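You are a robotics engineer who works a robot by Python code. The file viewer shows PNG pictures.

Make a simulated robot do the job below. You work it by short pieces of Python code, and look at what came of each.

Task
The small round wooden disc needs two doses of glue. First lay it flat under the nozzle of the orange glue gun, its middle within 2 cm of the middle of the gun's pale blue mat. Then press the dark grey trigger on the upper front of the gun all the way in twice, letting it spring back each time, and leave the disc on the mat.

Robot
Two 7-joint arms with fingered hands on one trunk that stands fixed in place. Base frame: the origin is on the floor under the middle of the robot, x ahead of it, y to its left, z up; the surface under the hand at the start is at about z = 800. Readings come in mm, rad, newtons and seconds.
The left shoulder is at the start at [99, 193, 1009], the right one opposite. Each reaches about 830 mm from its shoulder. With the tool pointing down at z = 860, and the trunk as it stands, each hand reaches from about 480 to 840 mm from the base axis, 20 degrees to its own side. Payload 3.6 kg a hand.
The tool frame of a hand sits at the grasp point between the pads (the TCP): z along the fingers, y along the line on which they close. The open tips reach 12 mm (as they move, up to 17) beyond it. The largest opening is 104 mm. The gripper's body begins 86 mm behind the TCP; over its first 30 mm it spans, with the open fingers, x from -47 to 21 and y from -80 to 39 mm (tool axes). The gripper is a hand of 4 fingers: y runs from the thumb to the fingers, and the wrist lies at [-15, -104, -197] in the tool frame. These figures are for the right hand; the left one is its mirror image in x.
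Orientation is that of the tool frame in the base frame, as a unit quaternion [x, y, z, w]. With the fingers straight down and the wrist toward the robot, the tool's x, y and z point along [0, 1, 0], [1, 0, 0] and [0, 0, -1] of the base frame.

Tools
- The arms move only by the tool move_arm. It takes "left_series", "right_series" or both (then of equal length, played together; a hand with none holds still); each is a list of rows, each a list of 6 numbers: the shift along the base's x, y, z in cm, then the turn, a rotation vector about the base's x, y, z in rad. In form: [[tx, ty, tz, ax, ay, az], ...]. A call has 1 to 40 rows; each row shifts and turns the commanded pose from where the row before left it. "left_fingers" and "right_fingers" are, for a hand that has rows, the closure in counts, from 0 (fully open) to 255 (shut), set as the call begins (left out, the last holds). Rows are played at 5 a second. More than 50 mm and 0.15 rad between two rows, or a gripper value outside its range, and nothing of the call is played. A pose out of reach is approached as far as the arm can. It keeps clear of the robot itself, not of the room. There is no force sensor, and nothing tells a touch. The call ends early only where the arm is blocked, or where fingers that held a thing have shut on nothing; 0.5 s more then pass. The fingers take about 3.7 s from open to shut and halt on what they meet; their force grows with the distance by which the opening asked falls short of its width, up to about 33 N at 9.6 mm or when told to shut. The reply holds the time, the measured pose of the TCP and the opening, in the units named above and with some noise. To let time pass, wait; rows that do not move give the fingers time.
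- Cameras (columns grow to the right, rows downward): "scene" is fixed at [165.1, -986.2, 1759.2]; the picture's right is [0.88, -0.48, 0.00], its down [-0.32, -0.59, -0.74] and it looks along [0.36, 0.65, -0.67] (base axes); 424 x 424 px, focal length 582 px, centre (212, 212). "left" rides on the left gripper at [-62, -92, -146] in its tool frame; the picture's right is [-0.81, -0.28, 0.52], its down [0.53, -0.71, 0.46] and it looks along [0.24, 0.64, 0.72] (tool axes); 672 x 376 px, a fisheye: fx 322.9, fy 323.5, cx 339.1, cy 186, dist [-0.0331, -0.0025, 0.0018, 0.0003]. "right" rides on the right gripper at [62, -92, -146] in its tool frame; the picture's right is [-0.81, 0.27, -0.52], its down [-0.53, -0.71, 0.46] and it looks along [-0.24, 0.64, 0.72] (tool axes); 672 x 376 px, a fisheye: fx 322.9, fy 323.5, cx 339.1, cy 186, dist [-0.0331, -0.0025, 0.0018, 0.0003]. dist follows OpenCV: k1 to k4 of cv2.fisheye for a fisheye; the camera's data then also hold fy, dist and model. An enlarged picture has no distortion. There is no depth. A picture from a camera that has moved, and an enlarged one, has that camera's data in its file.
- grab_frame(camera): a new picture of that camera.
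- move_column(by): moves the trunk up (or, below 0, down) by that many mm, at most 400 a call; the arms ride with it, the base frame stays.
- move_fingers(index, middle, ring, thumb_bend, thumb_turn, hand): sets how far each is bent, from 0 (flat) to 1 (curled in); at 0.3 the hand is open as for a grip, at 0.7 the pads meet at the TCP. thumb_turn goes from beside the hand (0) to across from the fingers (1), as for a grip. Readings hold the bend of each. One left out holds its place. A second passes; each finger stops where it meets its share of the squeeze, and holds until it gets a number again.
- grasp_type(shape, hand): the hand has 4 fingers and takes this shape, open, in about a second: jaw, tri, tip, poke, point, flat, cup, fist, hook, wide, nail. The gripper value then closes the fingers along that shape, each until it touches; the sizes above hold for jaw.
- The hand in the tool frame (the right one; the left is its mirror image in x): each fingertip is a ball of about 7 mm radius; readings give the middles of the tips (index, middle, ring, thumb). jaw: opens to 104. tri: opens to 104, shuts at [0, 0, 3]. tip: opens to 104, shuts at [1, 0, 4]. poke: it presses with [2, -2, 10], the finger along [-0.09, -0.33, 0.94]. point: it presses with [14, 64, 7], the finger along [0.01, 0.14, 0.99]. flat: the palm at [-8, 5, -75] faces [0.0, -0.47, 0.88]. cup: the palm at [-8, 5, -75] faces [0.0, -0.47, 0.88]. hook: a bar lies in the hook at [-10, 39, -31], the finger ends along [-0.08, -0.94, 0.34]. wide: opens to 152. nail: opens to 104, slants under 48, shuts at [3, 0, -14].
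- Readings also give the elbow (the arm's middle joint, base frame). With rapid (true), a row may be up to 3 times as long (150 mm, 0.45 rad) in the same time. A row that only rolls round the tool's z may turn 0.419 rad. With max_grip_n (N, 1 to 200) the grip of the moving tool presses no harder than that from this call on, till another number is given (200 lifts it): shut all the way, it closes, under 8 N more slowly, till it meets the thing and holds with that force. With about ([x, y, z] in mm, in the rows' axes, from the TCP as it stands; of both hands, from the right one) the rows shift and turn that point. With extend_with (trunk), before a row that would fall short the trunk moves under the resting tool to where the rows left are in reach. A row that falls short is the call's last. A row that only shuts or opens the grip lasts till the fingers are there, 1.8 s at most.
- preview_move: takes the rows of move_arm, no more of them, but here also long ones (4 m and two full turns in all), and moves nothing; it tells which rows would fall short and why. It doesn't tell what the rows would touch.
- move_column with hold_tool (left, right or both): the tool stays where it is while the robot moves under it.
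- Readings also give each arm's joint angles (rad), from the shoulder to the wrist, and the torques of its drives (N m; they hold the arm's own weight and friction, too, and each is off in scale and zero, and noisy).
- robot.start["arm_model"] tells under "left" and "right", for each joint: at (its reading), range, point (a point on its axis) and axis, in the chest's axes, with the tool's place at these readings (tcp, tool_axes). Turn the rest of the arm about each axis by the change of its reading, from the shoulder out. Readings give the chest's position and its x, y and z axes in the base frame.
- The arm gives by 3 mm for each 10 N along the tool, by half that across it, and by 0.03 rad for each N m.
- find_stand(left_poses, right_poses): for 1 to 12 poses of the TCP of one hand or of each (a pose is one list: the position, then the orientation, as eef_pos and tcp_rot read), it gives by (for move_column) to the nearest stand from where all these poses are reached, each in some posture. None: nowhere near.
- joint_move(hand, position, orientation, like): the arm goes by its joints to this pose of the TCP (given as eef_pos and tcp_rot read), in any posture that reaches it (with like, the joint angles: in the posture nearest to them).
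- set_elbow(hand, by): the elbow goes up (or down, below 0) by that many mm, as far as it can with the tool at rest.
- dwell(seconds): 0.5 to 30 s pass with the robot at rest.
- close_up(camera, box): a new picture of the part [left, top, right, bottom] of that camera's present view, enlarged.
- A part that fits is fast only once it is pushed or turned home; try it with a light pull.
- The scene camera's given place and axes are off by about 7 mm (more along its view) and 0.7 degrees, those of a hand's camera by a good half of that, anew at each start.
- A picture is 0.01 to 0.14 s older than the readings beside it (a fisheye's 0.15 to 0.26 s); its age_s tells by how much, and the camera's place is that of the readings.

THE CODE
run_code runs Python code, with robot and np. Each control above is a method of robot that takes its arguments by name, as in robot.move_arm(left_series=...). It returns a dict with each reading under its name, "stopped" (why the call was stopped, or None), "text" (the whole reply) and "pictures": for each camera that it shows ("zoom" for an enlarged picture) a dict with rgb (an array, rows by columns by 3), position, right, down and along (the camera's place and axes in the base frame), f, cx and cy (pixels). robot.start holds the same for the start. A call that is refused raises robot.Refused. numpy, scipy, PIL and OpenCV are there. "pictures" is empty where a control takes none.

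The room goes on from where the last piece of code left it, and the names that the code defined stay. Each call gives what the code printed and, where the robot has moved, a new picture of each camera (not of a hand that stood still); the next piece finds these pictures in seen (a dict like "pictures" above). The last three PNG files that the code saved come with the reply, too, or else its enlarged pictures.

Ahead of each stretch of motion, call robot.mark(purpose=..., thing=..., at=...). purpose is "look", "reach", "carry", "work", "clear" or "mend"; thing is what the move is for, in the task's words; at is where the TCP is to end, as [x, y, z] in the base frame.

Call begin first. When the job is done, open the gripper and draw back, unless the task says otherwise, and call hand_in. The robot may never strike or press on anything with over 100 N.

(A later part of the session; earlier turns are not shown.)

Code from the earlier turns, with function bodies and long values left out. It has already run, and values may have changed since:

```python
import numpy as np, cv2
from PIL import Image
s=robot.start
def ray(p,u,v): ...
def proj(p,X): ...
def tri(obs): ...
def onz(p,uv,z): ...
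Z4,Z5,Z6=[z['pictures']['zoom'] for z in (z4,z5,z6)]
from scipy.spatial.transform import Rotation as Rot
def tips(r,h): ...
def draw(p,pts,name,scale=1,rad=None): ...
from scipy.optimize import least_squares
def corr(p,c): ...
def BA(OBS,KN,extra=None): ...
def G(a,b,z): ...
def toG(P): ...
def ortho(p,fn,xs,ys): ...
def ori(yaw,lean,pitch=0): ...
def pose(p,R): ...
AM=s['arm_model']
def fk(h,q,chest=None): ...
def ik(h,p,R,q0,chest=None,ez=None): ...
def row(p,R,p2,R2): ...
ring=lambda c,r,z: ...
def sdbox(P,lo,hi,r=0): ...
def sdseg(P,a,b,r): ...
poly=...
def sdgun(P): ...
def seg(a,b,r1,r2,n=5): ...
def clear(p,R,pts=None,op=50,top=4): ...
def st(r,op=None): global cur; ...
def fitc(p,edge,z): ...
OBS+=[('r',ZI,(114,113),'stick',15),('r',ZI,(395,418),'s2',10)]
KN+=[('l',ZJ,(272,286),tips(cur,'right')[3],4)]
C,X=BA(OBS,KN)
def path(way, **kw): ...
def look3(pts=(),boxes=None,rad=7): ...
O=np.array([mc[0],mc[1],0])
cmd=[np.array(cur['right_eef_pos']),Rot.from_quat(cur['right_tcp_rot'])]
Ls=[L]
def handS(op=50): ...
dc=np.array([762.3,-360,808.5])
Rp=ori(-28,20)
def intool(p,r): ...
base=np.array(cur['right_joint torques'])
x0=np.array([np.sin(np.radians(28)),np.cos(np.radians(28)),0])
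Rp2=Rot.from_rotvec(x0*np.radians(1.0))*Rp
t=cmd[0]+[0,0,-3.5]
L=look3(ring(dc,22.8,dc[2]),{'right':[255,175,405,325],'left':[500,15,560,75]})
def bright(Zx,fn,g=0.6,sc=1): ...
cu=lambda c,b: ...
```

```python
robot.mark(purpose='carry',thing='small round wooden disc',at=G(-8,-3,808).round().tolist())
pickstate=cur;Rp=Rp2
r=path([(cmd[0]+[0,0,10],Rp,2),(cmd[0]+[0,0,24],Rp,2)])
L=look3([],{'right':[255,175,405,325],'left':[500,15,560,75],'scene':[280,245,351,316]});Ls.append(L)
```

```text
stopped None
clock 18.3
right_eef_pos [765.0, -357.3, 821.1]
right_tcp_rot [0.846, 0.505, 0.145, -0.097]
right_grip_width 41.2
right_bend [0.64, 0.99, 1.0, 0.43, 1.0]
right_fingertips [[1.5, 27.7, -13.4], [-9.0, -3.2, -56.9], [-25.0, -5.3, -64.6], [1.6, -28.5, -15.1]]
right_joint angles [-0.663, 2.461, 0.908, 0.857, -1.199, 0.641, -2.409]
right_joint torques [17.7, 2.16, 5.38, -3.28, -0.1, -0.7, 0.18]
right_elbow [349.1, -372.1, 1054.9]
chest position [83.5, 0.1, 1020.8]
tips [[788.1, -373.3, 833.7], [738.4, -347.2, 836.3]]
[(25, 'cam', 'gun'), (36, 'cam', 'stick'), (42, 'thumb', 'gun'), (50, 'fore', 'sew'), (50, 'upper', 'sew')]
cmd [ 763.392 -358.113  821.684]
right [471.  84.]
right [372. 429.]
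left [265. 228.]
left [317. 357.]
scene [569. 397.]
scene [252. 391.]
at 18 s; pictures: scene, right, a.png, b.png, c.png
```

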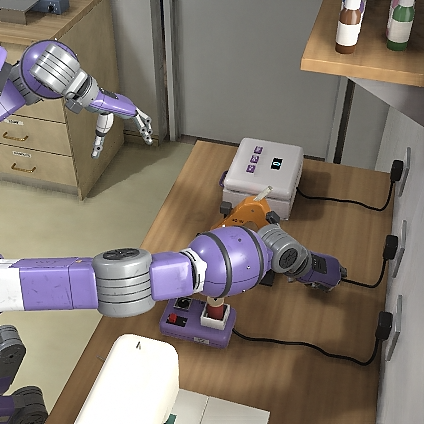

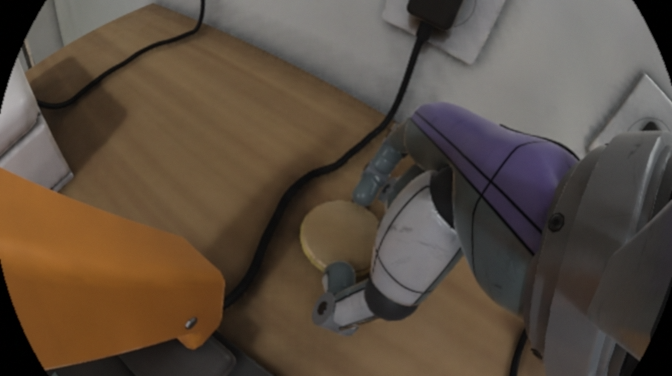

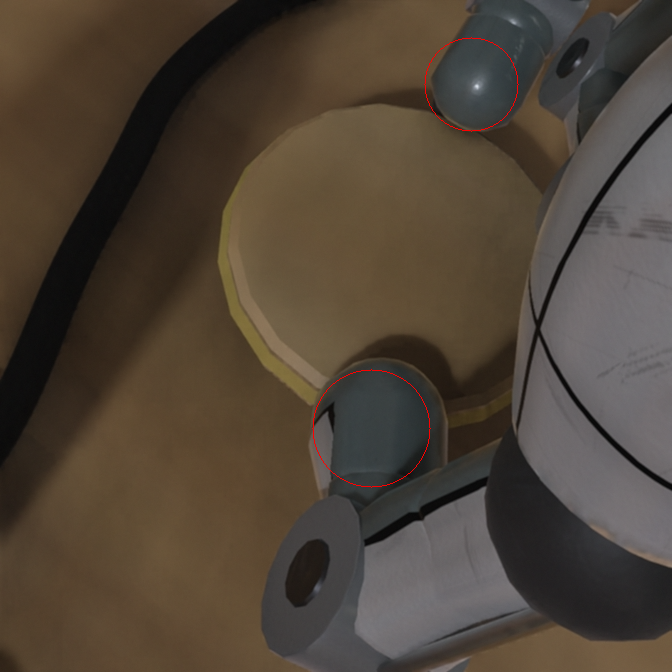

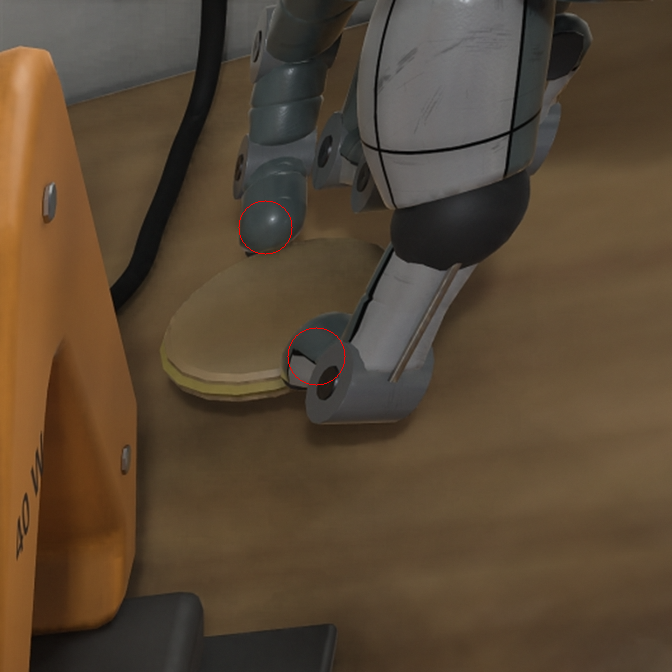

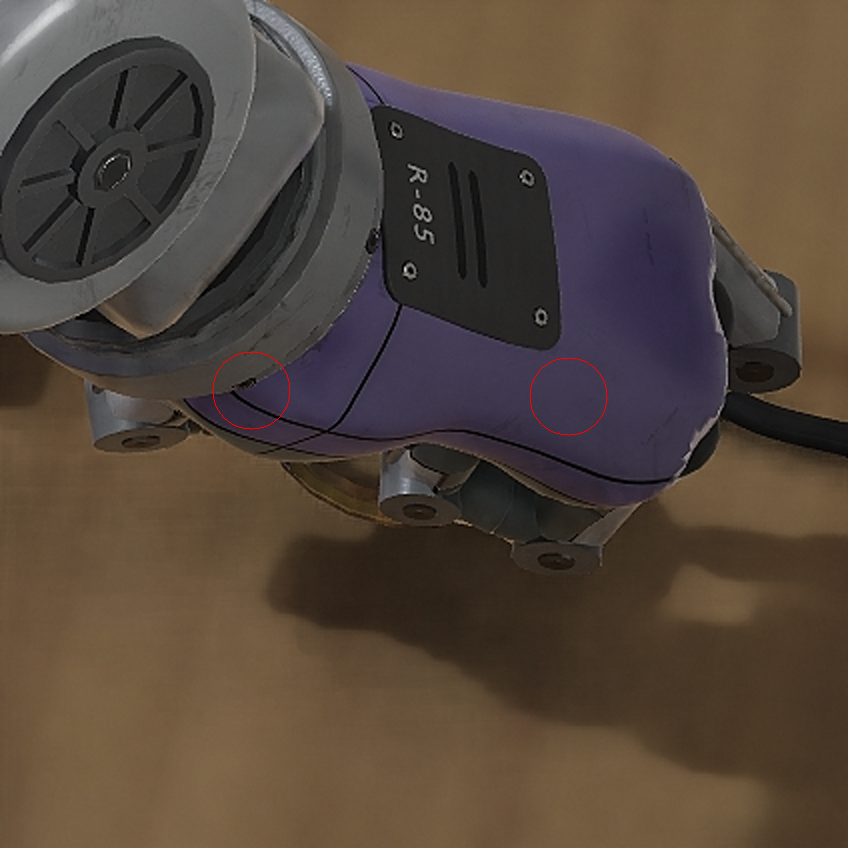

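```python
poly[:,1]+=2.5;TZ=-14
pt=intool(corr(L['right'],C['r']),cur)
edge=[(239,250),(244,203),(270,155),(310,121),(380,104),(425,114),(490,141),(540,192),(247,290),(275,335),(325,385),(455,398),(500,390)]
def fitdisc(pt,edge,x0_):
    def f(x):
        n=Rot.from_rotvec([x[3],x[4],0]).apply([0,0,1]);out=[]
        for uv in edge:
            o,dd=ray(pt,*uv);P=o+dd*((x[:3]-o)@n)/(dd@n);out.append(np.linalg.norm(P-x[:3])-22.9)
        return np.r_[out,(x[3:]-x0_[3:])*2,(x[2]-x0_[2])*.3]
    return least_squares(f,x0_).x
xd=fitdisc(pt,edge,np.array([0,0,-9,0,-.35]));print(xd)
DT=np.array([xd[0]-1,xd[1],xd[2]+3])
print(Rot.from_quat(pickstate['right_tcp_rot']).inv().apply(np.array([762,-360,806])-pickstate['right_eef_pos']))
def ori2(yaw,lean,pitch=1.0):
    x0=np.array([-np.sin(np.radians(yaw)),np.cos(np.radians(yaw)),0]);return Rot.from_rotvec(x0*np.radians(pitch))*ori(yaw,lean)
from scipy.interpolate import PchipInterpolator as PC
def spline(keys,off):
    k=np.array(keys,float);f=PC(k[:,0],k[:,1:]);W=[]
    for i in range(1,int(k[-1,0])+1):
        v=f(i);R=ori2(*v[3:]);W.append((G(*v[:3])-R.apply(off),R,1))
    return W
def sim(W,op=45,show=True,q2max=2.47):
    q=np.array(cur['right_joint angles']);ch=(np.array(cur['chest position']),np.array(cur['chest axes']).T)
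    old=AM['right']['range'][1][1];AM['right']['range'][1][1]=q2max
    for i,(p,R,n) in enumerate(W):
        q,e=ik('right',p,R,q,ch);pts=fk('right',q,ch)[2]
        print(i+1,toG(p).round(),round(e,1),q.round(2),pts[3].round(),clear(p,R,pts,op,3))
    AM['right']['range'][1][1]=old
g0=toG(cmd[0]+Rp.apply(DT));print(g0)
W=spline([(0,*g0,-28,20,1),(2,220,-47,840,-30,20,1),(6,155,-72,860,-42,22,1),(10,75,-76,858,-56,23,1),(14,0,-72,842,-67,24,1),(17,-30,-58,828,-71,24,1),(18,-31,-54,826,-71,24,1)],DT)
sim(W)
for a,b in[(-10,0),(-10,-4),(-11,-7)]:
    R=ori2(-71,24);p=G(a,b,814)-R.apply(DT);print(a,b,p,clear(p,R,None,45,5))
```

```text
[ 1.396  1.153 -8.049 -0.011 -0.349]
[ 0.751 -0.571 -7.701]
[233.2   -34.76  826.543]
1 [226. -40. 829.] 0.0 [-0.61  2.43  0.87  0.94 -1.24  0.63 -2.34] [ 344. -380. 1067.] [(29, 'cam', 'gun'), (37, 'cam', 'stick'), (38, 'fore', 'sew')]
2 [218. -46. 835.] 0.0 [-0.54  2.4   0.81  1.04 -1.31  0.62 -2.23] [ 334. -387. 1079.] [(29, 'fore', 'sew'), (29, 'upper', 'sew'), (31, 'cam', 'gun')]
3 [207. -53. 842.] 0.0 [-0.46  2.37  0.75  1.16 -1.4   0.62 -2.07] [ 323. -395. 1093.] [(23, 'fore', 'sew'), (23, 'upper', 'sew'), (33, 'cam', 'gun')]
4 [191. -61. 848.] 0.0 [-0.37  2.35  0.68  1.3  -1.52  0.62 -1.86] [ 309. -402. 1109.] [(21, 'fore', 'sew'), (21, 'upper', 'sew'), (38, 'cam', 'gun')]
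5 [172. -67. 853.] 0.0 [-0.29  2.32  0.63  1.44 -1.66  0.65 -1.64] [ 297. -408. 1121.] [(23, 'fore', 'sew'), (23, 'upper', 'sew'), (44, 'cam', 'gun')]
6 [154. -71. 855.] 0.0 [-0.24  2.31  0.6   1.55 -1.77  0.71 -1.45] [ 288. -412. 1129.] [(27, 'fore', 'sew'), (27, 'upper', 'sew'), (48, 'cam', 'gun')]
7 [135. -72. 855.] 0.0 [-0.2   2.31  0.59  1.65 -1.87  0.77 -1.27] [ 283. -412. 1135.] [(30, 'fore', 'sew'), (31, 'upper', 'sew'), (47, 'palm', 'spool')]
8 [115. -73. 855.] 0.0 [-0.18  2.32  0.59  1.75 -1.93  0.85 -1.11] [ 281. -411. 1141.] [(36, 'fore', 'sew'), (37, 'upper', 'sew'), (40, 'palm', 'spool')]
9 [ 94. -74. 854.] 0.0 [-0.16  2.33  0.59  1.83 -1.98  0.93 -0.96] [ 280. -408. 1147.] [(34, 'palm', 'spool'), (41, 'curl', 'winder'), (43, 'fore', 'sew')]
10 [ 74. -74. 853.] 0.0 [-0.15  2.35  0.6   1.91 -2.    1.01 -0.84] [ 282. -403. 1152.] [(28, 'palm', 'spool'), (38, 'curl', 'winder'), (50, 'fore', 'sew')]
11 [ 54. -74. 851.] 0.0 [-0.14  2.38  0.61  1.97 -2.01  1.08 -0.71] [ 286. -396. 1157.] [(26, 'palm', 'spool'), (36, 'curl', 'winder'), (46, 'thumb', 'gun')]
12 [ 34. -73. 847.] 0.0 [-0.15  2.41  0.63  2.03 -2.01  1.15 -0.59] [ 292. -387. 1161.] [(26, 'palm', 'spool'), (34, 'curl', 'winder'), (44, 'thumb', 'gun')]
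13 [ 15. -72. 842.] 0.0 [-0.16  2.45  0.65  2.08 -2.    1.2  -0.48] [ 299. -377. 1164.] [(34, 'curl', 'winder'), (34, 'palm', 'spool'), (40, 'palm', 'winder')]
14 [ -0. -70. 837.] 0.0 [-0.2   2.47  0.69  2.11 -2.    1.27 -0.4 ] [ 307. -372. 1160.] [(34, 'curl', 'winder'), (37, 'palm', 'winder'), (46, 'palm', 'spool')]
15 [-14. -67. 832.] 0.0 [-0.27  2.47  0.78  2.12 -2.    1.36 -0.35] [ 317. -371. 1147.] [(34, 'palm', 'winder'), (37, 'curl', 'winder'), (54, 'thumb', 'noz')]
16 [-25. -61. 827.] 0.0 [-0.35  2.47  0.88  2.12 -2.01  1.46 -0.32] [ 328. -369. 1130.] [(34, 'palm', 'winder'), (43, 'curl', 'winder'), (57, 'thumb', 'noz')]
17 [-30. -56. 823.] 0.0 [-0.42  2.47  0.95  2.11 -2.03  1.51 -0.31] [ 335. -368. 1117.] [(35, 'palm', 'winder'), (48, 'curl', 'winder'), (57, 'thumb', 'noz')]
18 [-31. -52. 821.] 0.0 [-0.45  2.47  0.98  2.1  -2.04  1.53 -0.32] [ 339. -368. 1110.] [(37, 'palm', 'winder'), (52, 'curl', 'winder'), (55, 'index', 'noz')]
-10 0 [ 615.948 -162.917  809.248] [(0, 'palm', 'gun'), (2, 'index', 'gun'), (8, 'curl', 'noz'), (12, 'index', 'noz'), (13, 'palm', 'noz')]
-10 -4 [ 613.144 -165.77   809.248] [(4, 'palm', 'gun'), (6, 'index', 'gun'), (11, 'curl', 'noz'), (16, 'index', 'noz'), (16, 'palm', 'noz')]
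-11 -7 [ 610.328 -167.209  809.248] [(7, 'palm', 'gun'), (9, 'index', 'gun'), (14, 'curl', 'noz'), (19, 'index', 'noz'), (19, 'palm', 'noz')]
at 18 s; pictures: none, as the robot has not moved
```

```python
def armclear():
    q=np.array(cur['right_joint angles']);ch=(np.array(cur['chest position']),np.array(cur['chest axes']).T)
    return clear(np.array(cur['right_eef_pos']),Rot.from_quat(cur['right_tcp_rot']),fk('right',q,ch)[2],45,1)[0][0]
r=path(W[:4])
if r['stopped'] is None and armclear()>=17 and r['right_grip_width']>38:
    r=path(W[4:])
```

```text
stopped None
clock 19.5
right_eef_pos [715.4, -349.0, 845.8]
right_tcp_rot [0.873, 0.452, 0.159, -0.088]
right_grip_width 41.2
right_bend [0.64, 0.99, 1.0, 0.43, 1.0]
right_fingertips [[1.5, 27.7, -13.4], [-9.0, -3.2, -56.9], [-25.0, -5.3, -64.6], [1.6, -28.5, -15.1]]
right_joint angles [-0.372, 2.342, 0.67, 1.311, -1.539, 0.611, -1.841]
right_joint torques [15.3, 4.52, 6.68, -3.69, -0.26, -0.45, 0.18]
right_elbow [309.1, -403.3, 1106.8]
chest position [84.3, 0.1, 1021.1]
tips [[736.2, -367.8, 858.6], [690.0, -335.9, 860.8]]
[(20, 'fore', 'sew'), (20, 'upper', 'sew'), (38, 'cam', 'gun'), (45, 'cam', 'stick'), (45, 'thumb', 'gun')]
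cmd [ 715.357 -348.356  848.078]
stopped None
clock 22.9
right_eef_pos [563.3, -186.4, 820.3]
right_tcp_rot [0.965, 0.161, 0.203, -0.045]
right_grip_width 41.2
right_bend [0.64, 0.99, 1.0, 0.43, 1.0]
right_fingertips [[1.5, 27.7, -13.4], [-9.0, -3.2, -56.9], [-25.0, -5.3, -64.6], [1.6, -28.5, -15.1]]
right_joint angles [-0.487, 2.454, 1.018, 2.103, -2.056, 1.559, -0.332]
right_joint torques [13.67, 0.67, 6.73, -1.62, -0.69, 0.43, 0.17]
right_elbow [339.4, -369.7, 1101.6]
chest position [83.5, -0.4, 1021.1]
tips [[568.7, -214.2, 832.6], [549.6, -161.3, 835.4]]
[(37, 'palm', 'winder'), (51, 'fore', 'sew'), (51, 'upper', 'sew'), (52, 'curl', 'winder'), (54, 'index', 'noz')]
cmd [ 563.12  -186.713  821.248]
at 23 s; pictures: scene, right
```

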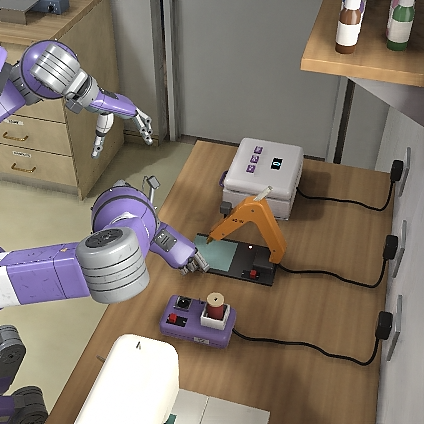

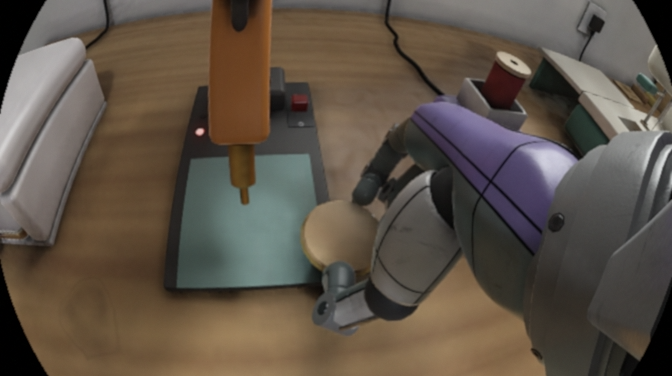

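```python
ptsX=[X[k] for k in('matFL','matBL','matBR','matFR','noz','led','s1')]
L=look3(ptsX,{'right':[160,60,440,340],'left':[440,90,600,250],'scene':[150,195,250,295]});Ls.append(L)
print([proj(corr(L['right'],C['r']),P).round() for P in ptsX])
```

```text
right [483. 311.]
right [436. 473.]
left [360. 314.]
left [266. 416.]
scene [423. 606.]
scene [261. 493.]
[array([ 81., 514.]), array([128., 234.]), array([382., 226.]), array([424., 475.]), array([255., 321.]), array([144., 178.]), array([300.,  68.])]
at 23 s; pictures: a.png, b.png, c.png
```

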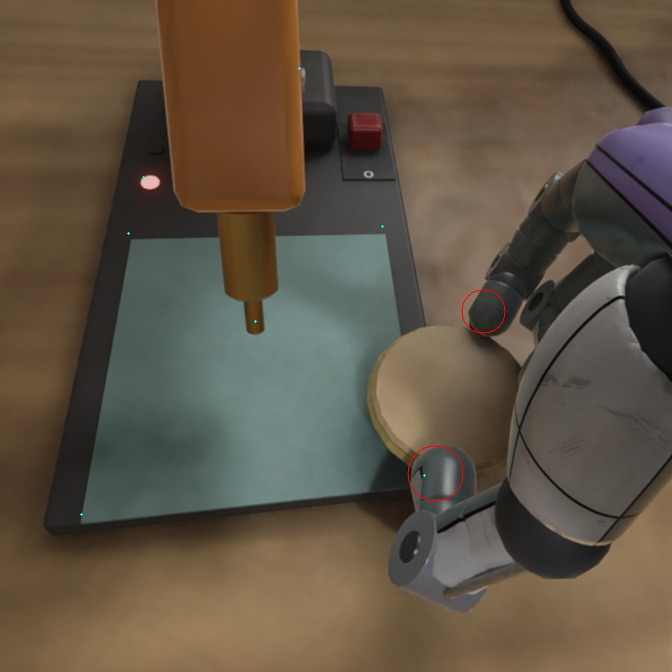

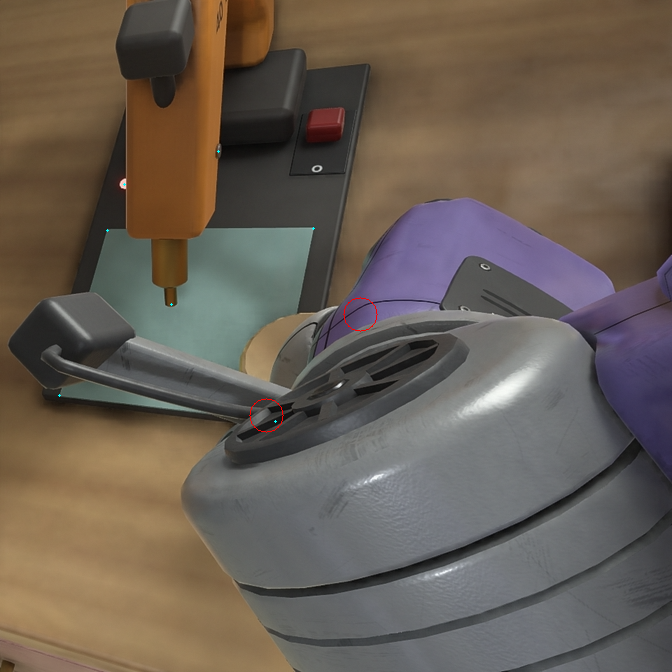

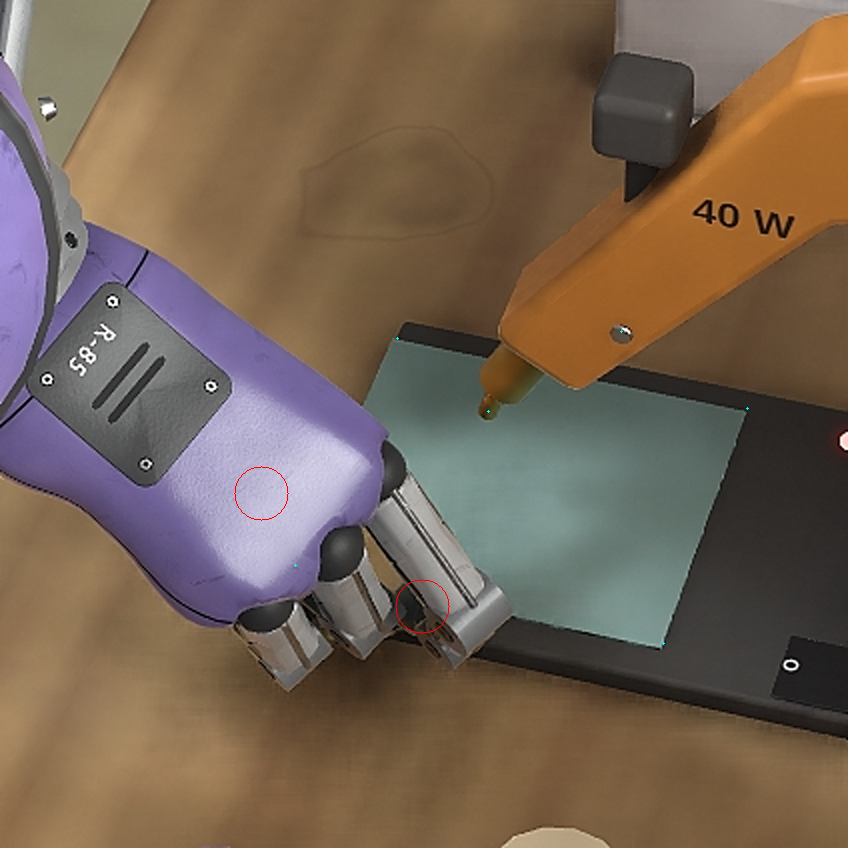

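```python
Zr=L['right']
OBS+=[('r',Zr,(81,522),'matFL',2.5),('r',Zr,(131,240),'matBL',2.5),('r',Zr,(386,234),'matBR',2.5),('r',Zr,(256,331),'noz',2.5),('r',Zr,(150,182),'led',2.5)]
KN+=[('r',Zr,(487,314),tips(cur,'right')[0],4),('r',Zr,(443,478),tips(cur,'right')[3],5)]
C,X=BA(OBS,KN)
Oold=O.copy();mc=np.mean([X[k] for k in X if k.startswith('mat')],0);O=np.array([mc[0],mc[1],0]);print(mc,toG(X['noz']),toG(X['s1']))
ps,pl,pr=[corr(L[k],C[k[0]]) for k in('scene','left','right')]
Rc=Rot.from_quat(cur['right_tcp_rot']);pc=np.array(cur['right_eef_pos'])
P,e=tri([(ps,(192,216)),(pr,(597,143))]);print('mcp',toG(P),e,Rc.inv().apply(P-pc))
P2,e=tri([(ps,(243,295)),(pr,(550,190))]);print('pip',toG(P2),e,Rc.inv().apply(P2-pc))
P3,e=tri([(ps,(250,165)),(pr,(302,203)),(pl,(203,232))]);print('gun corner',toG(P3),e)
print('disc now',toG(pc+Rc.apply(DT)))
for yaw,lean in[(-71,24),(-74,26)]:
  for a,b in[(-10,0),(-10,-4),(-11,-6)]:
    R=ori2(yaw,lean);p=G(a,b,mc[2]+4)-R.apply(DT);print(a,b,toG(p+R.apply(Rc.inv().apply(P-pc))),toG(p+R.apply(Rc.inv().apply(P2-pc))),clear(p,R,None,45,3),ik('right',p,R,np.array(cur['right_joint angles'])))
```

```text
cost 28.604112758345874 78
disc [ 761.8 -363.   808.8] [0.8 0.6 1.2]
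led [ 707.6 -196.5  810.5] [1.  0.7 1.2]
matBL [ 688.1 -173.7  810.9] [0.8 0.6 1. ]
matBR [ 625.3 -237.2  810.9] [0.7 0.6 1. ]
matFL [ 618.2 -104.   810.8] [0.7 0.6 1. ]
matFR [ 554.8 -167.5  811. ] [0.8 0.7 1. ]
noz [ 614.3 -163.7  836.1] [0.7 0.6 1.1]
s1 [ 631.2 -202.6  890.3] [0.8 0.6 1. ]
s2 [ 674.3 -244.8  971.3] [0.7 0.6 0.8]
s3 [ 710.5 -281.4  871.6] [0.9 0.6 1.1]
spool [ 527.2 -356.3  899. ] [1.1 0.7 1.4]
stick [ 705.1 -254.9 1025.4] [0.8 0.6 0.8]
{'s': array([ 6.001, -3.769, 17.522,  0.004,  0.002, -0.001]), 'l': array([0.564, 1.461, 0.733, 0.002, 0.008, 0.006]), 'r': array([-1.195, -0.458, -6.184, -0.004,  0.007,  0.001])}
[ 621.574 -170.589  810.892] [-10.016  -0.135 836.076] [ 29.284 -16.06  890.291]
mcp [-13.454 -78.341 903.032] [0.2, 0.2] [ 19.248  25.097 -82.593]
pip [ 14.239 -86.754 863.746] [0.1, 0.1] [  7.86   54.489 -45.344]
gun corner [ -3.24  -14.354 879.422] [1.0, 1.5, 1.2]
disc now [-30.104 -54.193 825.048]
-10 0 [  6.262 -24.107 892.971] [ 34.076 -32.67  853.802] [(0, 'palm', 'gun'), (2, 'index', 'gun'), (7, 'curl', 'noz')] (array([-0.623,  2.566,  1.123,  1.858, -2.084,  1.552, -0.433]), np.float64(0.0004008958881208166))
-10 -4 [  6.262 -28.107 892.971] [ 34.076 -36.67  853.802] [(4, 'palm', 'gun'), (6, 'index', 'gun'), (11, 'curl', 'noz')] (array([-0.592,  2.566,  1.084,  1.873, -2.069,  1.53 , -0.416]), np.float64(0.0002738668320994128))
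-11 -6 [  5.262 -30.107 892.971] [ 33.076 -38.67  853.802] [(6, 'palm', 'gun'), (8, 'index', 'gun'), (13, 'curl', 'noz')] (array([-0.58 ,  2.566,  1.07 ,  1.883, -2.064,  1.523, -0.407]), np.float64(0.00022970885203337242))
-10 0 [  3.625 -27.297 892.423] [ 31.619 -36.134 853.444] [(3, 'palm', 'gun'), (5, 'index', 'gun'), (8, 'curl', 'noz')] (array([-0.661,  2.566,  1.163,  1.861, -2.115,  1.603, -0.373]), np.float64(0.0005550882710030436))
-10 -4 [  3.625 -31.297 892.423] [ 31.619 -40.134 853.444] [(7, 'palm', 'gun'), (9, 'index', 'gun'), (12, 'curl', 'noz')] (array([-0.627,  2.566,  1.121,  1.876, -2.098,  1.579, -0.355]), np.float64(0.00038518278406656707))
-11 -6 [  2.625 -33.297 892.423] [ 30.619 -42.134 853.444] [(9, 'palm', 'gun'), (11, 'index', 'gun'), (14, 'curl', 'noz')] (array([-0.614,  2.566,  1.106,  1.886, -2.091,  1.572, -0.345]), np.float64(0.00032761343281919))
at 23 s; pictures: none, as the robot has not moved
```

```python
g0=toG(cmd[0]+cmd[1].apply(DT))
W=spline([(0,*g0,-71,24,1),(2,-20,-28,823,-72,25.5,.7),(4,-11.5,-9,820.5,-72,26,.5),(6,-9,-3.5,818,-72,26,.5)],DT)
rows=[];p,R=cmd
for p2,R2,n in W:rows.append(row(p,R,p2,R2));p,R=p2,R2
pv=robot.preview_move(right_series=rows);print(pv['text'])
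if 'every row is in reach' in pv['text']:
    r=path(W)
    L=look3([],{'right':[200,60,480,340],'left':[440,70,600,230],'scene':[165,195,265,295]});Ls.append(L)
```

```text
every row is in reach
right fingertips at the last pose, as now bent (base frame): [[619.0, -194.0, 826.0], [582.0, -173.0, 860.0], [565.0, -177.0, 860.0], [601.0, -140.0, 828.0]]
stopped None
clock 24.3
right_eef_pos [615.2, -165.9, 813.1]
right_tcp_rot [0.963, 0.151, 0.22, -0.039]
right_grip_width 41.2
right_bend [0.64, 0.99, 1.0, 0.43, 1.0]
right_fingertips [[1.5, 27.7, -13.4], [-9.0, -3.2, -56.9], [-25.0, -5.3, -64.6], [1.6, -28.5, -15.1]]
right_joint angles [-0.649, 2.543, 1.157, 1.881, -2.131, 1.59, -0.407]
right_joint torques [15.07, 0.45, 7.07, -1.18, -0.82, 0.27, 0.21]
right_elbow [367.2, -347.1, 1068.8]
chest position [82.0, 0.8, 1020.1]
tips [[619.5, -193.7, 825.6], [601.6, -140.5, 827.6]]
[(5, 'palm', 'gun'), (7, 'index', 'gun'), (10, 'curl', 'noz'), (17, 'index', 'noz'), (18, 'thumb', 'noz')]
cmd [ 614.099 -165.067  813.299]
right [377. 317.]
right [328. 485.]
left [221. 348.]
left [138. 434.]
scene [434. 505.]
scene [278. 396.]
at 24 s; pictures: scene, right, a.png, b.png, c.png
```

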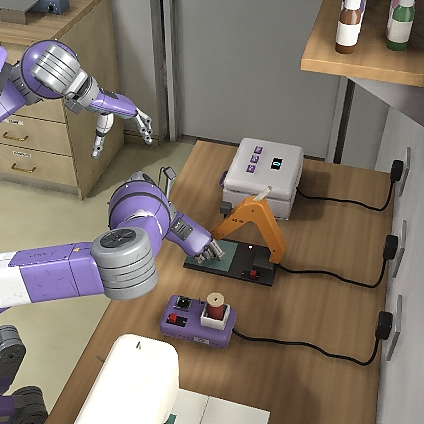

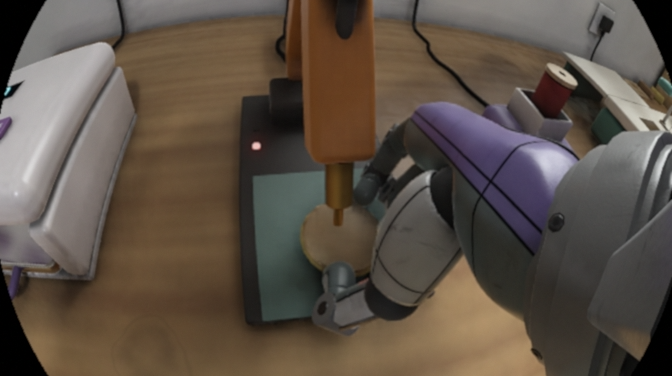

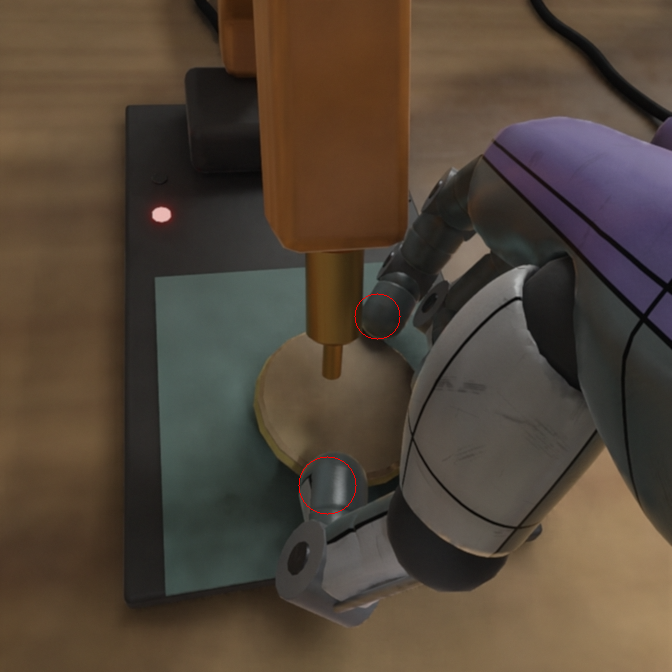

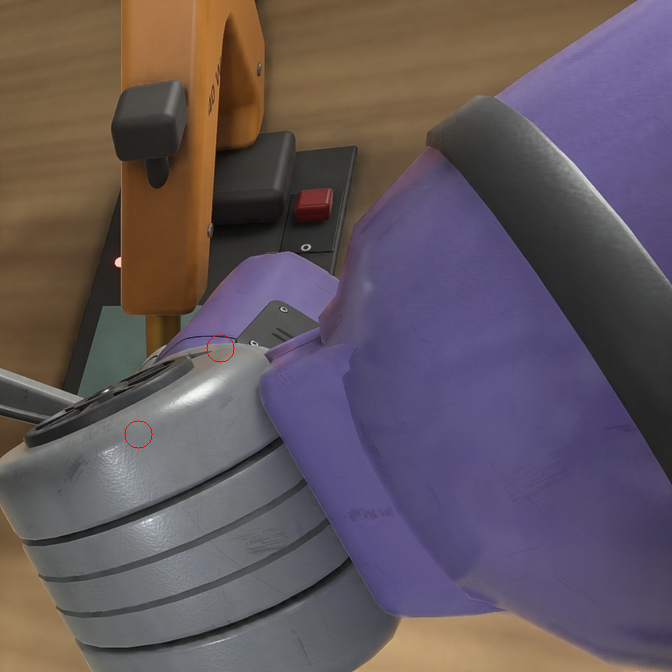

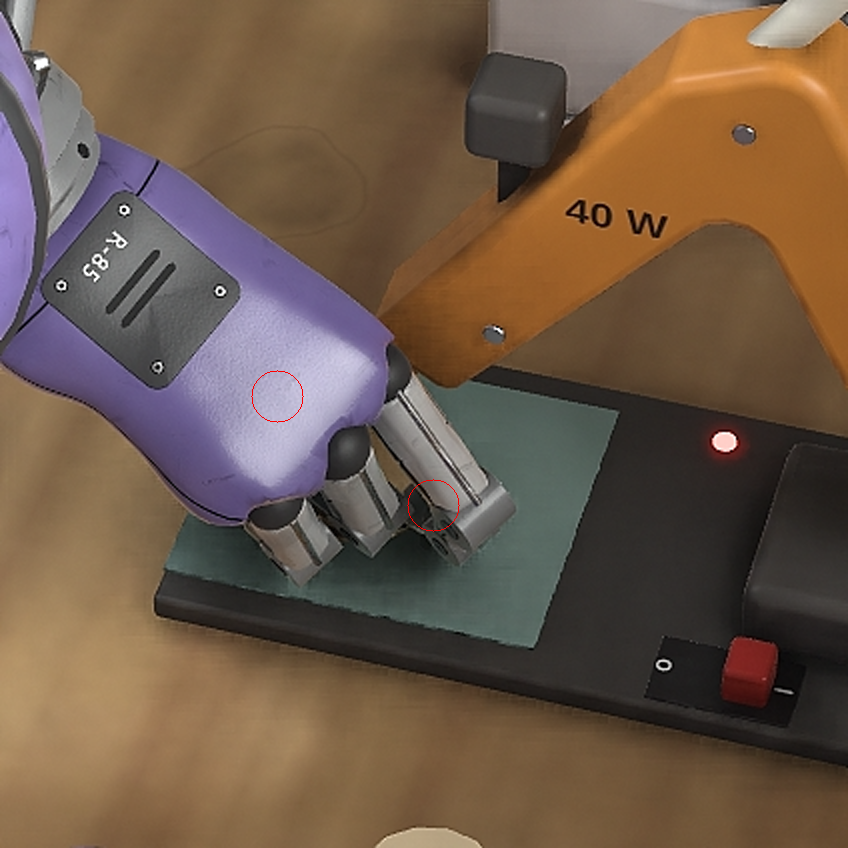

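```python
r=path([(cmd[0]+[0,0,-4],cmd[1],1),(cmd[0]+[0,0,-6.3],cmd[1],1)])
print(toG(np.array(cur['right_eef_pos'])+Rot.from_quat(cur['right_tcp_rot']).apply(DT)))
bright(cu('right',[270,170,430,330]),'a.png')
```

```text
stopped None
clock 24.9
right_eef_pos [614.4, -165.8, 808.0]
right_tcp_rot [0.963, 0.151, 0.221, -0.039]
right_grip_width 41.2
right_bend [0.64, 0.99, 1.0, 0.42, 1.0]
right_fingertips [[1.5, 27.7, -13.4], [-9.0, -3.2, -56.9], [-25.0, -5.3, -64.6], [1.6, -28.5, -15.1]]
right_joint angles [-0.656, 2.545, 1.148, 1.881, -2.14, 1.585, -0.398]
right_joint torques [13.33, 0.77, 6.02, -1.1, -0.38, 0.06, 0.17]
right_elbow [366.5, -345.1, 1065.9]
chest position [81.8, 0.8, 1020.2]
tips [[618.7, -193.6, 820.5], [600.7, -140.4, 822.5]]
[(6, 'palm', 'gun'), (8, 'index', 'gun'), (11, 'curl', 'noz'), (17, 'index', 'noz'), (17, 'palm', 'noz')]
cmd [ 614.099 -165.067  806.999]
[ -8.272  -3.806 812.704]
at 25 s; pictures: scene, right, a.png
```

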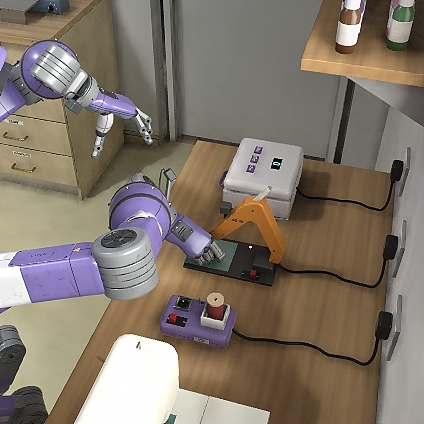

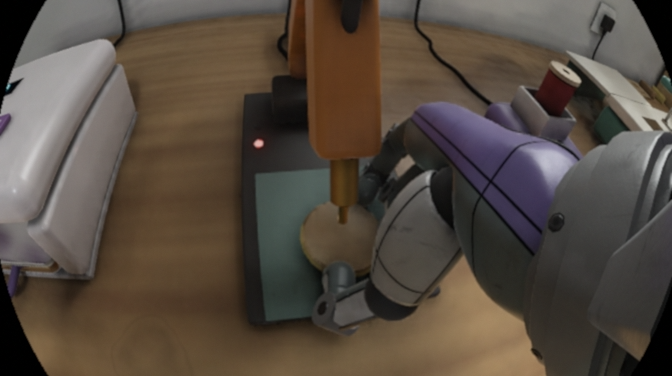

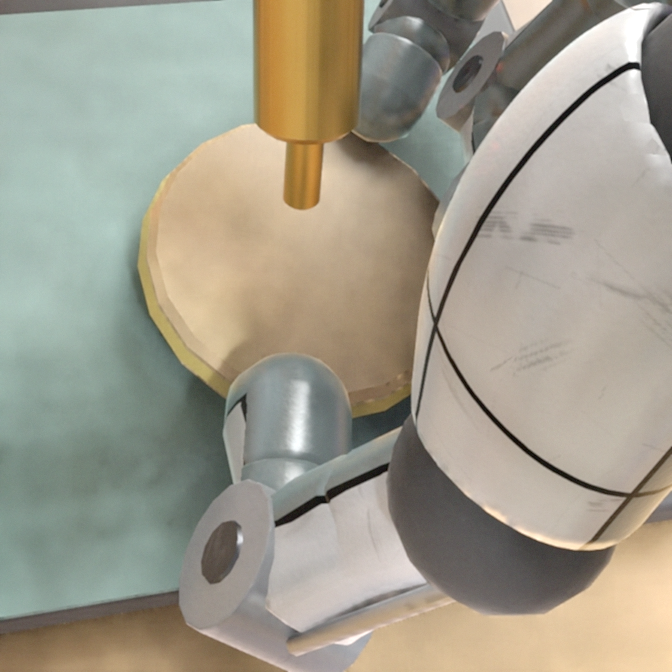

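```python
robot.mark(purpose='clear',thing='small round wooden disc',at=G(-35,-60,880).round().tolist())
t=cmd[0]+[0,0,5]
r=path([(t,cmd[1],3),(t,cmd[1],1)],right_fingers=115)
bright(cu('right',[270,170,430,330]),'a.png')
```

```text
stopped None
clock 26.2
right_eef_pos [613.9, -165.9, 811.9]
right_tcp_rot [0.963, 0.151, 0.22, -0.039]
right_grip_width 56.2
right_bend [0.52, 0.94, 0.96, 0.38, 1.0]
right_fingertips [[0.0, 37.0, -6.2], [-8.7, -3.6, -49.5], [-25.2, -7.6, -57.2], [-0.3, -36.2, -8.4]]
right_joint angles [-0.648, 2.545, 1.15, 1.883, -2.129, 1.587, -0.401]
right_joint torques [15.64, -0.16, 7.16, -0.97, -0.73, 0.34, 0.18]
right_elbow [363.3, -346.5, 1065.8]
chest position [81.9, 0.8, 1020.2]
tips [[622.7, -202.0, 817.2], [599.0, -132.7, 819.6]]
[(6, 'palm', 'gun'), (8, 'index', 'gun'), (11, 'curl', 'noz'), (19, 'index', 'noz'), (19, 'palm', 'noz')]
cmd [ 614.099 -165.067  811.999]
at 26 s; pictures: scene, right, a.png
```

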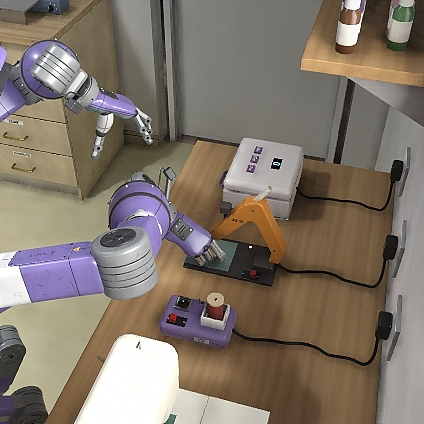

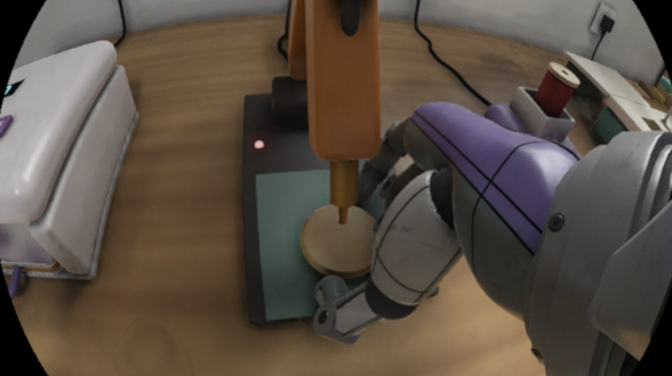

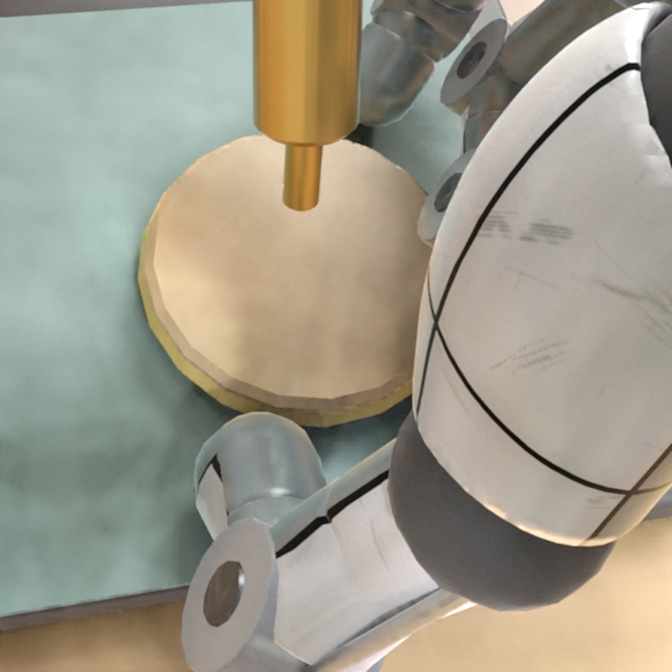

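```python
TZ=-7
g0=toG(cmd[0]);print(g0)
W=spline([(0,*g0,-72,26,.5),(1,*(g0+[-1.5,-3,7]),-72,26,.5),(2,*(g0+[-5,-11,17]),-72,26,.5),(5,-25,-60,862,-62,26,0),(8,-28,-100,895,-50,26,0)],np.zeros(3))
sim(W,57,q2max=2.55)
# trigger cap: fit a rounded box to its outline in the three start views
sil={'s':(Z4,[(149,165),(149,190),(156,133),(170,127),(205,131),(219,142),(220,170),(212,198),(200,208),(160,200)]),
'l':(Z5,[(177,370),(186,440),(205,467),(260,463),(350,454),(380,415),(398,335),(390,260),(365,233),(300,241),(230,254),(198,300)]),
'r':(Z6,[(259,262),(273,195),(290,175),(340,181),(392,196),(415,235),(431,290),(415,355),(395,372),(350,364),(288,340),(270,302)])}
def resid(x):
    out=[]
    for c,(Zx,uvs) in sil.items():
        p=corr(Zx,C[c])
        for uv in uvs:
            o,dd=ray(p,*uv);t0=(G(*x[:3])-o)@dd;P=toG(o+dd*(t0+np.linspace(-25,25,251))[:,None])
            out.append(sdbox(P,x[:3]-x[3:6],x[:3]+x[3:6],3.5).min())
    return out
o=least_squares(resid,[28,0,952,11,11,9]);TR=o.x;print(TR,np.abs(o.fun).max())
```

```text
[ -9.202  -1.301 811.999]
1 [-11.  -4. 819.] 0.0 [-0.63  2.53  1.16  1.9  -2.12  1.59 -0.41] [ 361. -348. 1073.] [(9, 'palm', 'gun'), (11, 'index', 'gun'), (12, 'curl', 'noz')]
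2 [-14. -12. 829.] 0.0 [-0.61  2.51  1.16  1.94 -2.11  1.61 -0.41] [ 356. -354. 1078.] [(19, 'index', 'gun'), (19, 'palm', 'gun'), (20, 'curl', 'noz')]
3 [-18. -26. 840.] 0.0 [-0.57  2.46  1.17  2.01 -2.1   1.62 -0.43] [ 345. -368. 1084.] [(25, 'index', 'gun'), (31, 'curl', 'gun'), (31, 'index', 'noz')]
4 [-22. -43. 851.] 0.0 [-0.53  2.38  1.16  2.1  -2.12  1.6  -0.49] [ 328. -389. 1088.] [(27, 'fore', 'sew'), (27, 'upper', 'sew'), (35, 'index', 'gun')]
5 [-25. -60. 862.] 0.0 [-0.49  2.29  1.16  2.18 -2.13  1.57 -0.57] [ 308. -409. 1090.] [(6, 'fore', 'sew'), (6, 'upper', 'sew'), (46, 'fore', 'guide')]
6 [-26. -74. 873.] 0.0 [-0.45  2.21  1.16  2.23 -2.13  1.54 -0.66] [ 288. -427. 1090.] [(-8, 'fore', 'sew'), (-8, 'upper', 'sew'), (33, 'fore', 'guide')]
7 [-28. -87. 884.] 0.0 [-0.41  2.12  1.17  2.28 -2.12  1.5  -0.76] [ 267. -443. 1088.] [(-13, 'fore', 'sew'), (-13, 'upper', 'sew'), (28, 'fore', 'guide')]
8 [ -28. -100.  895.] 0.0 [-0.38  2.04  1.18  2.31 -2.1   1.46 -0.88] [ 245. -458. 1083.] [(-10, 'fore', 'sew'), (-10, 'upper', 'sew'), (33, 'fore', 'guide')]
[ 29.737  -0.296 951.373  10.818  10.723   9.867] 1.1711999805170823
at 26 s; pictures: none, as the robot has not moved
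```

```python
for end in([(5,-18,-55,862,-70,26,0),(8,-5,-85,900,-68,26,0)],[(5,-12,-55,860,-66,26,0),(8,15,-80,905,-60,26,0)],[(5,-15,-55,865,-70,24,0),(8,-5,-85,930,-68,20,0)]):
    W=spline([(0,*g0,-72,26,.5),(1,*(g0+[-1.5,-3,7]),-72,26,.5),(2,*(g0+[-5,-11,17]),-72,26,.5)]+end,np.zeros(3))
    sim(W,57,q2max=2.55);p,R,_=W[-1];print('cam',p+R.apply([62,-92,-146]),'wrist',p+R.apply([-15,-104,-197]))
ql0=np.array(s['left_joint angles'])
PT=np.array([-2,-2,10.])
for yaw in(-50,-65,-80,-95):
  for pit in(-19,-10):
    R=ori2(yaw,0,pit);p=G(29,0,961)-R.apply(PT);q,e=ik('left',p,R,ql0);pts=fk('left',q)[2]
    print(yaw,pit,R.apply([.09,-.33,.94]).round(2),round(e,1),q.round(2),pts[3].round(),pts[5].round(),(p+R.apply([-62,-92,-146])).round())
```

```text
1 [-11.  -4. 819.] 0.0 [-0.63  2.53  1.16  1.9  -2.12  1.59 -0.41] [ 361. -348. 1073.] [(9, 'palm', 'gun'), (11, 'index', 'gun'), (12, 'curl', 'noz')]
2 [-14. -12. 829.] 0.0 [-0.61  2.51  1.16  1.94 -2.11  1.61 -0.41] [ 356. -354. 1078.] [(19, 'index', 'gun'), (19, 'palm', 'gun'), (20, 'curl', 'noz')]
3 [-16. -25. 840.] 0.0 [-0.58  2.47  1.17  1.99 -2.1   1.63 -0.42] [ 348. -365. 1084.] [(25, 'index', 'gun'), (29, 'curl', 'gun'), (31, 'index', 'noz')]
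4 [-17. -41. 851.] 0.0 [-0.54  2.42  1.17  2.05 -2.09  1.64 -0.44] [ 336. -379. 1089.] [(35, 'index', 'gun'), (39, 'fore', 'sew'), (39, 'thumb', 'noz')]
5 [-18. -55. 862.] 0.0 [-0.51  2.36  1.17  2.1  -2.08  1.65 -0.46] [ 324. -391. 1093.] [(26, 'fore', 'sew'), (26, 'upper', 'sew'), (45, 'thumb', 'gun')]
6 [-16. -66. 874.] 0.0 [-0.48  2.32  1.18  2.14 -2.07  1.66 -0.5 ] [ 313. -402. 1097.] [(15, 'fore', 'sew'), (15, 'upper', 'sew'), (49, 'thumb', 'gun')]
7 [-12. -76. 887.] 0.0 [-0.44  2.27  1.19  2.15 -2.05  1.66 -0.55] [ 301. -412. 1100.] [(7, 'fore', 'sew'), (7, 'upper', 'sew'), (45, 'fore', 'guide')]
8 [ -5. -85. 900.] 0.0 [-0.41  2.23  1.2   2.16 -2.04  1.65 -0.61] [ 289. -421. 1102.] [(1, 'fore', 'sew'), (1, 'upper', 'sew'), (38, 'fore', 'guide')]
cam [ 516.292 -145.51  1058.403] wrist [ 426.9   -168.684 1070.487]
1 [-11.  -4. 819.] 0.0 [-0.63  2.53  1.16  1.9  -2.12  1.59 -0.41] [ 361. -348. 1073.] [(9, 'palm', 'gun'), (11, 'index', 'gun'), (12, 'curl', 'noz')]
2 [-14. -12. 829.] 0.0 [-0.61  2.51  1.16  1.94 -2.11  1.61 -0.41] [ 356. -354. 1078.] [(19, 'index', 'gun'), (19, 'palm', 'gun'), (20, 'curl', 'noz')]
3 [-14. -25. 839.] 0.0 [-0.58  2.46  1.16  1.99 -2.1   1.62 -0.43] [ 346. -367. 1083.] [(25, 'index', 'gun'), (29, 'curl', 'gun'), (29, 'thumb', 'noz')]
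4 [-13. -41. 849.] 0.0 [-0.54  2.39  1.16  2.06 -2.11  1.6  -0.48] [ 331. -385. 1087.] [(31, 'fore', 'sew'), (31, 'upper', 'sew'), (34, 'index', 'gun')]
5 [-12. -55. 860.] 0.0 [-0.51  2.32  1.16  2.11 -2.12  1.59 -0.54] [ 316. -401. 1090.] [(14, 'fore', 'sew'), (14, 'upper', 'sew'), (42, 'thumb', 'gun')]
6 [ -7. -65. 873.] 0.0 [-0.47  2.27  1.17  2.14 -2.11  1.57 -0.61] [ 302. -414. 1093.] [(2, 'fore', 'sew'), (2, 'upper', 'sew'), (43, 'fore', 'guide')]
7 [  2. -73. 888.] 0.0 [-0.43  2.21  1.18  2.14 -2.1   1.54 -0.71] [ 287. -426. 1094.] [(-6, 'fore', 'sew'), (-6, 'upper', 'sew'), (34, 'fore', 'guide')]
8 [ 15. -80. 905.] 0.0 [-0.4   2.16  1.19  2.11 -2.07  1.51 -0.81] [ 274. -436. 1095.] [(-8, 'fore', 'sew'), (-8, 'upper', 'sew'), (31, 'fore', 'guide')]
cam [ 523.032 -162.626 1063.403] wrist [ 437.735 -198.016 1075.487]
1 [-11.  -4. 819.] 0.0 [-0.63  2.53  1.16  1.9  -2.12  1.59 -0.41] [ 361. -348. 1073.] [(9, 'palm', 'gun'), (11, 'index', 'gun'), (12, 'curl', 'noz')]
2 [-14. -12. 829.] 0.0 [-0.61  2.51  1.16  1.94 -2.11  1.61 -0.41] [ 356. -354. 1078.] [(19, 'index', 'gun'), (19, 'palm', 'gun'), (20, 'curl', 'noz')]
3 [-15. -25. 840.] 0.0 [-0.58  2.47  1.17  1.98 -2.09  1.63 -0.43] [ 348. -365. 1084.] [(25, 'index', 'gun'), (29, 'curl', 'gun'), (29, 'thumb', 'noz')]
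4 [-15. -41. 851.] 0.0 [-0.54  2.42  1.17  2.03 -2.07  1.64 -0.46] [ 336. -378. 1090.] [(34, 'index', 'gun'), (37, 'thumb', 'noz'), (38, 'curl', 'gun')]
5 [-15. -55. 865.] 0.0 [-0.5   2.37  1.18  2.07 -2.04  1.66 -0.51] [ 325. -389. 1096.] [(29, 'fore', 'sew'), (29, 'upper', 'sew'), (42, 'thumb', 'gun')]
6 [-14. -66. 883.] 0.0 [-0.46  2.34  1.2   2.09 -2.    1.67 -0.57] [ 314. -398. 1103.] [(22, 'fore', 'sew'), (22, 'upper', 'sew'), (48, 'thumb', 'gun')]
7 [-10. -76. 905.] 0.0 [-0.41  2.31  1.22  2.08 -1.95  1.7  -0.65] [ 303. -405. 1111.] [(19, 'fore', 'sew'), (19, 'upper', 'sew'), (53, 'fore', 'guide')]
8 [ -5. -85. 930.] 0.0 [-0.36  2.29  1.24  2.05 -1.9   1.72 -0.75] [ 294. -409. 1120.] [(21, 'fore', 'sew'), (21, 'upper', 'sew'), (52, 'fore', 'guide')]
cam [ 531.686 -139.29  1088.4  ] wrist [ 443.931 -161.804 1109.989]
-50 -19 [ 0.07  0.06 -1.  ] 0.0 [ 2.21  0.03 -1.13  1.22  1.13 -1.03  0.29] [ 413.  177. 1015.] [ 550.  -54. 1124.] [ 509. -125. 1079.]
-50 -10 [-0.04  0.18 -0.98] 0.0 [ 2.27 -0.09 -1.1   0.99  1.21 -1.18  0.16] [ 407.  139. 1037.] [ 567.  -75. 1147.] [ 522. -141. 1099.]
-65 -19 [ 0.08  0.04 -1.  ] 0.0 [ 2.15 -0.03 -0.95  1.03  1.33 -1.09 -0.2 ] [ 411.  159. 1001.] [ 588.  -35. 1124.] [ 530.  -93. 1079.]
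-65 -10 [ 0.01  0.18 -0.98] 0.0 [ 2.26 -0.15 -0.96  0.78  1.36 -1.22 -0.28] [ 404.  122. 1035.] [ 600.  -60. 1147.] [ 539. -111. 1099.]
-80 -19 [ 0.09  0.02 -1.  ] 0.0 [ 2.19 -0.16 -0.77  0.68  1.5  -1.24 -0.69] [ 405.  122. 1018.] [ 630.  -26. 1124.] [ 560.  -68. 1079.]
-80 -10 [ 0.06  0.17 -0.98] 1.9 [ 2.4  -0.35 -0.76  0.2   1.48 -1.32 -0.87] [ 377.   65. 1080.] [ 633.  -52. 1147.] [ 563.  -87. 1099.]
-95 -19 [ 0.09 -0.   -1.  ] 18.2 [ 2.34 -0.31 -0.61  0.19  1.57 -1.41 -1.16] [ 387.   81. 1066.] [ 653.  -21. 1119.] [ 594.  -50. 1079.]
-95 -10 [ 0.1   0.15 -0.98] 28.4 [ 2.38 -0.34 -0.68  0.19  1.5  -1.44 -1.1 ] [ 380.   70. 1077.] [ 639.  -42. 1140.] [ 593.  -70. 1099.]
at 26 s; pictures: none, as the robot has not moved
```

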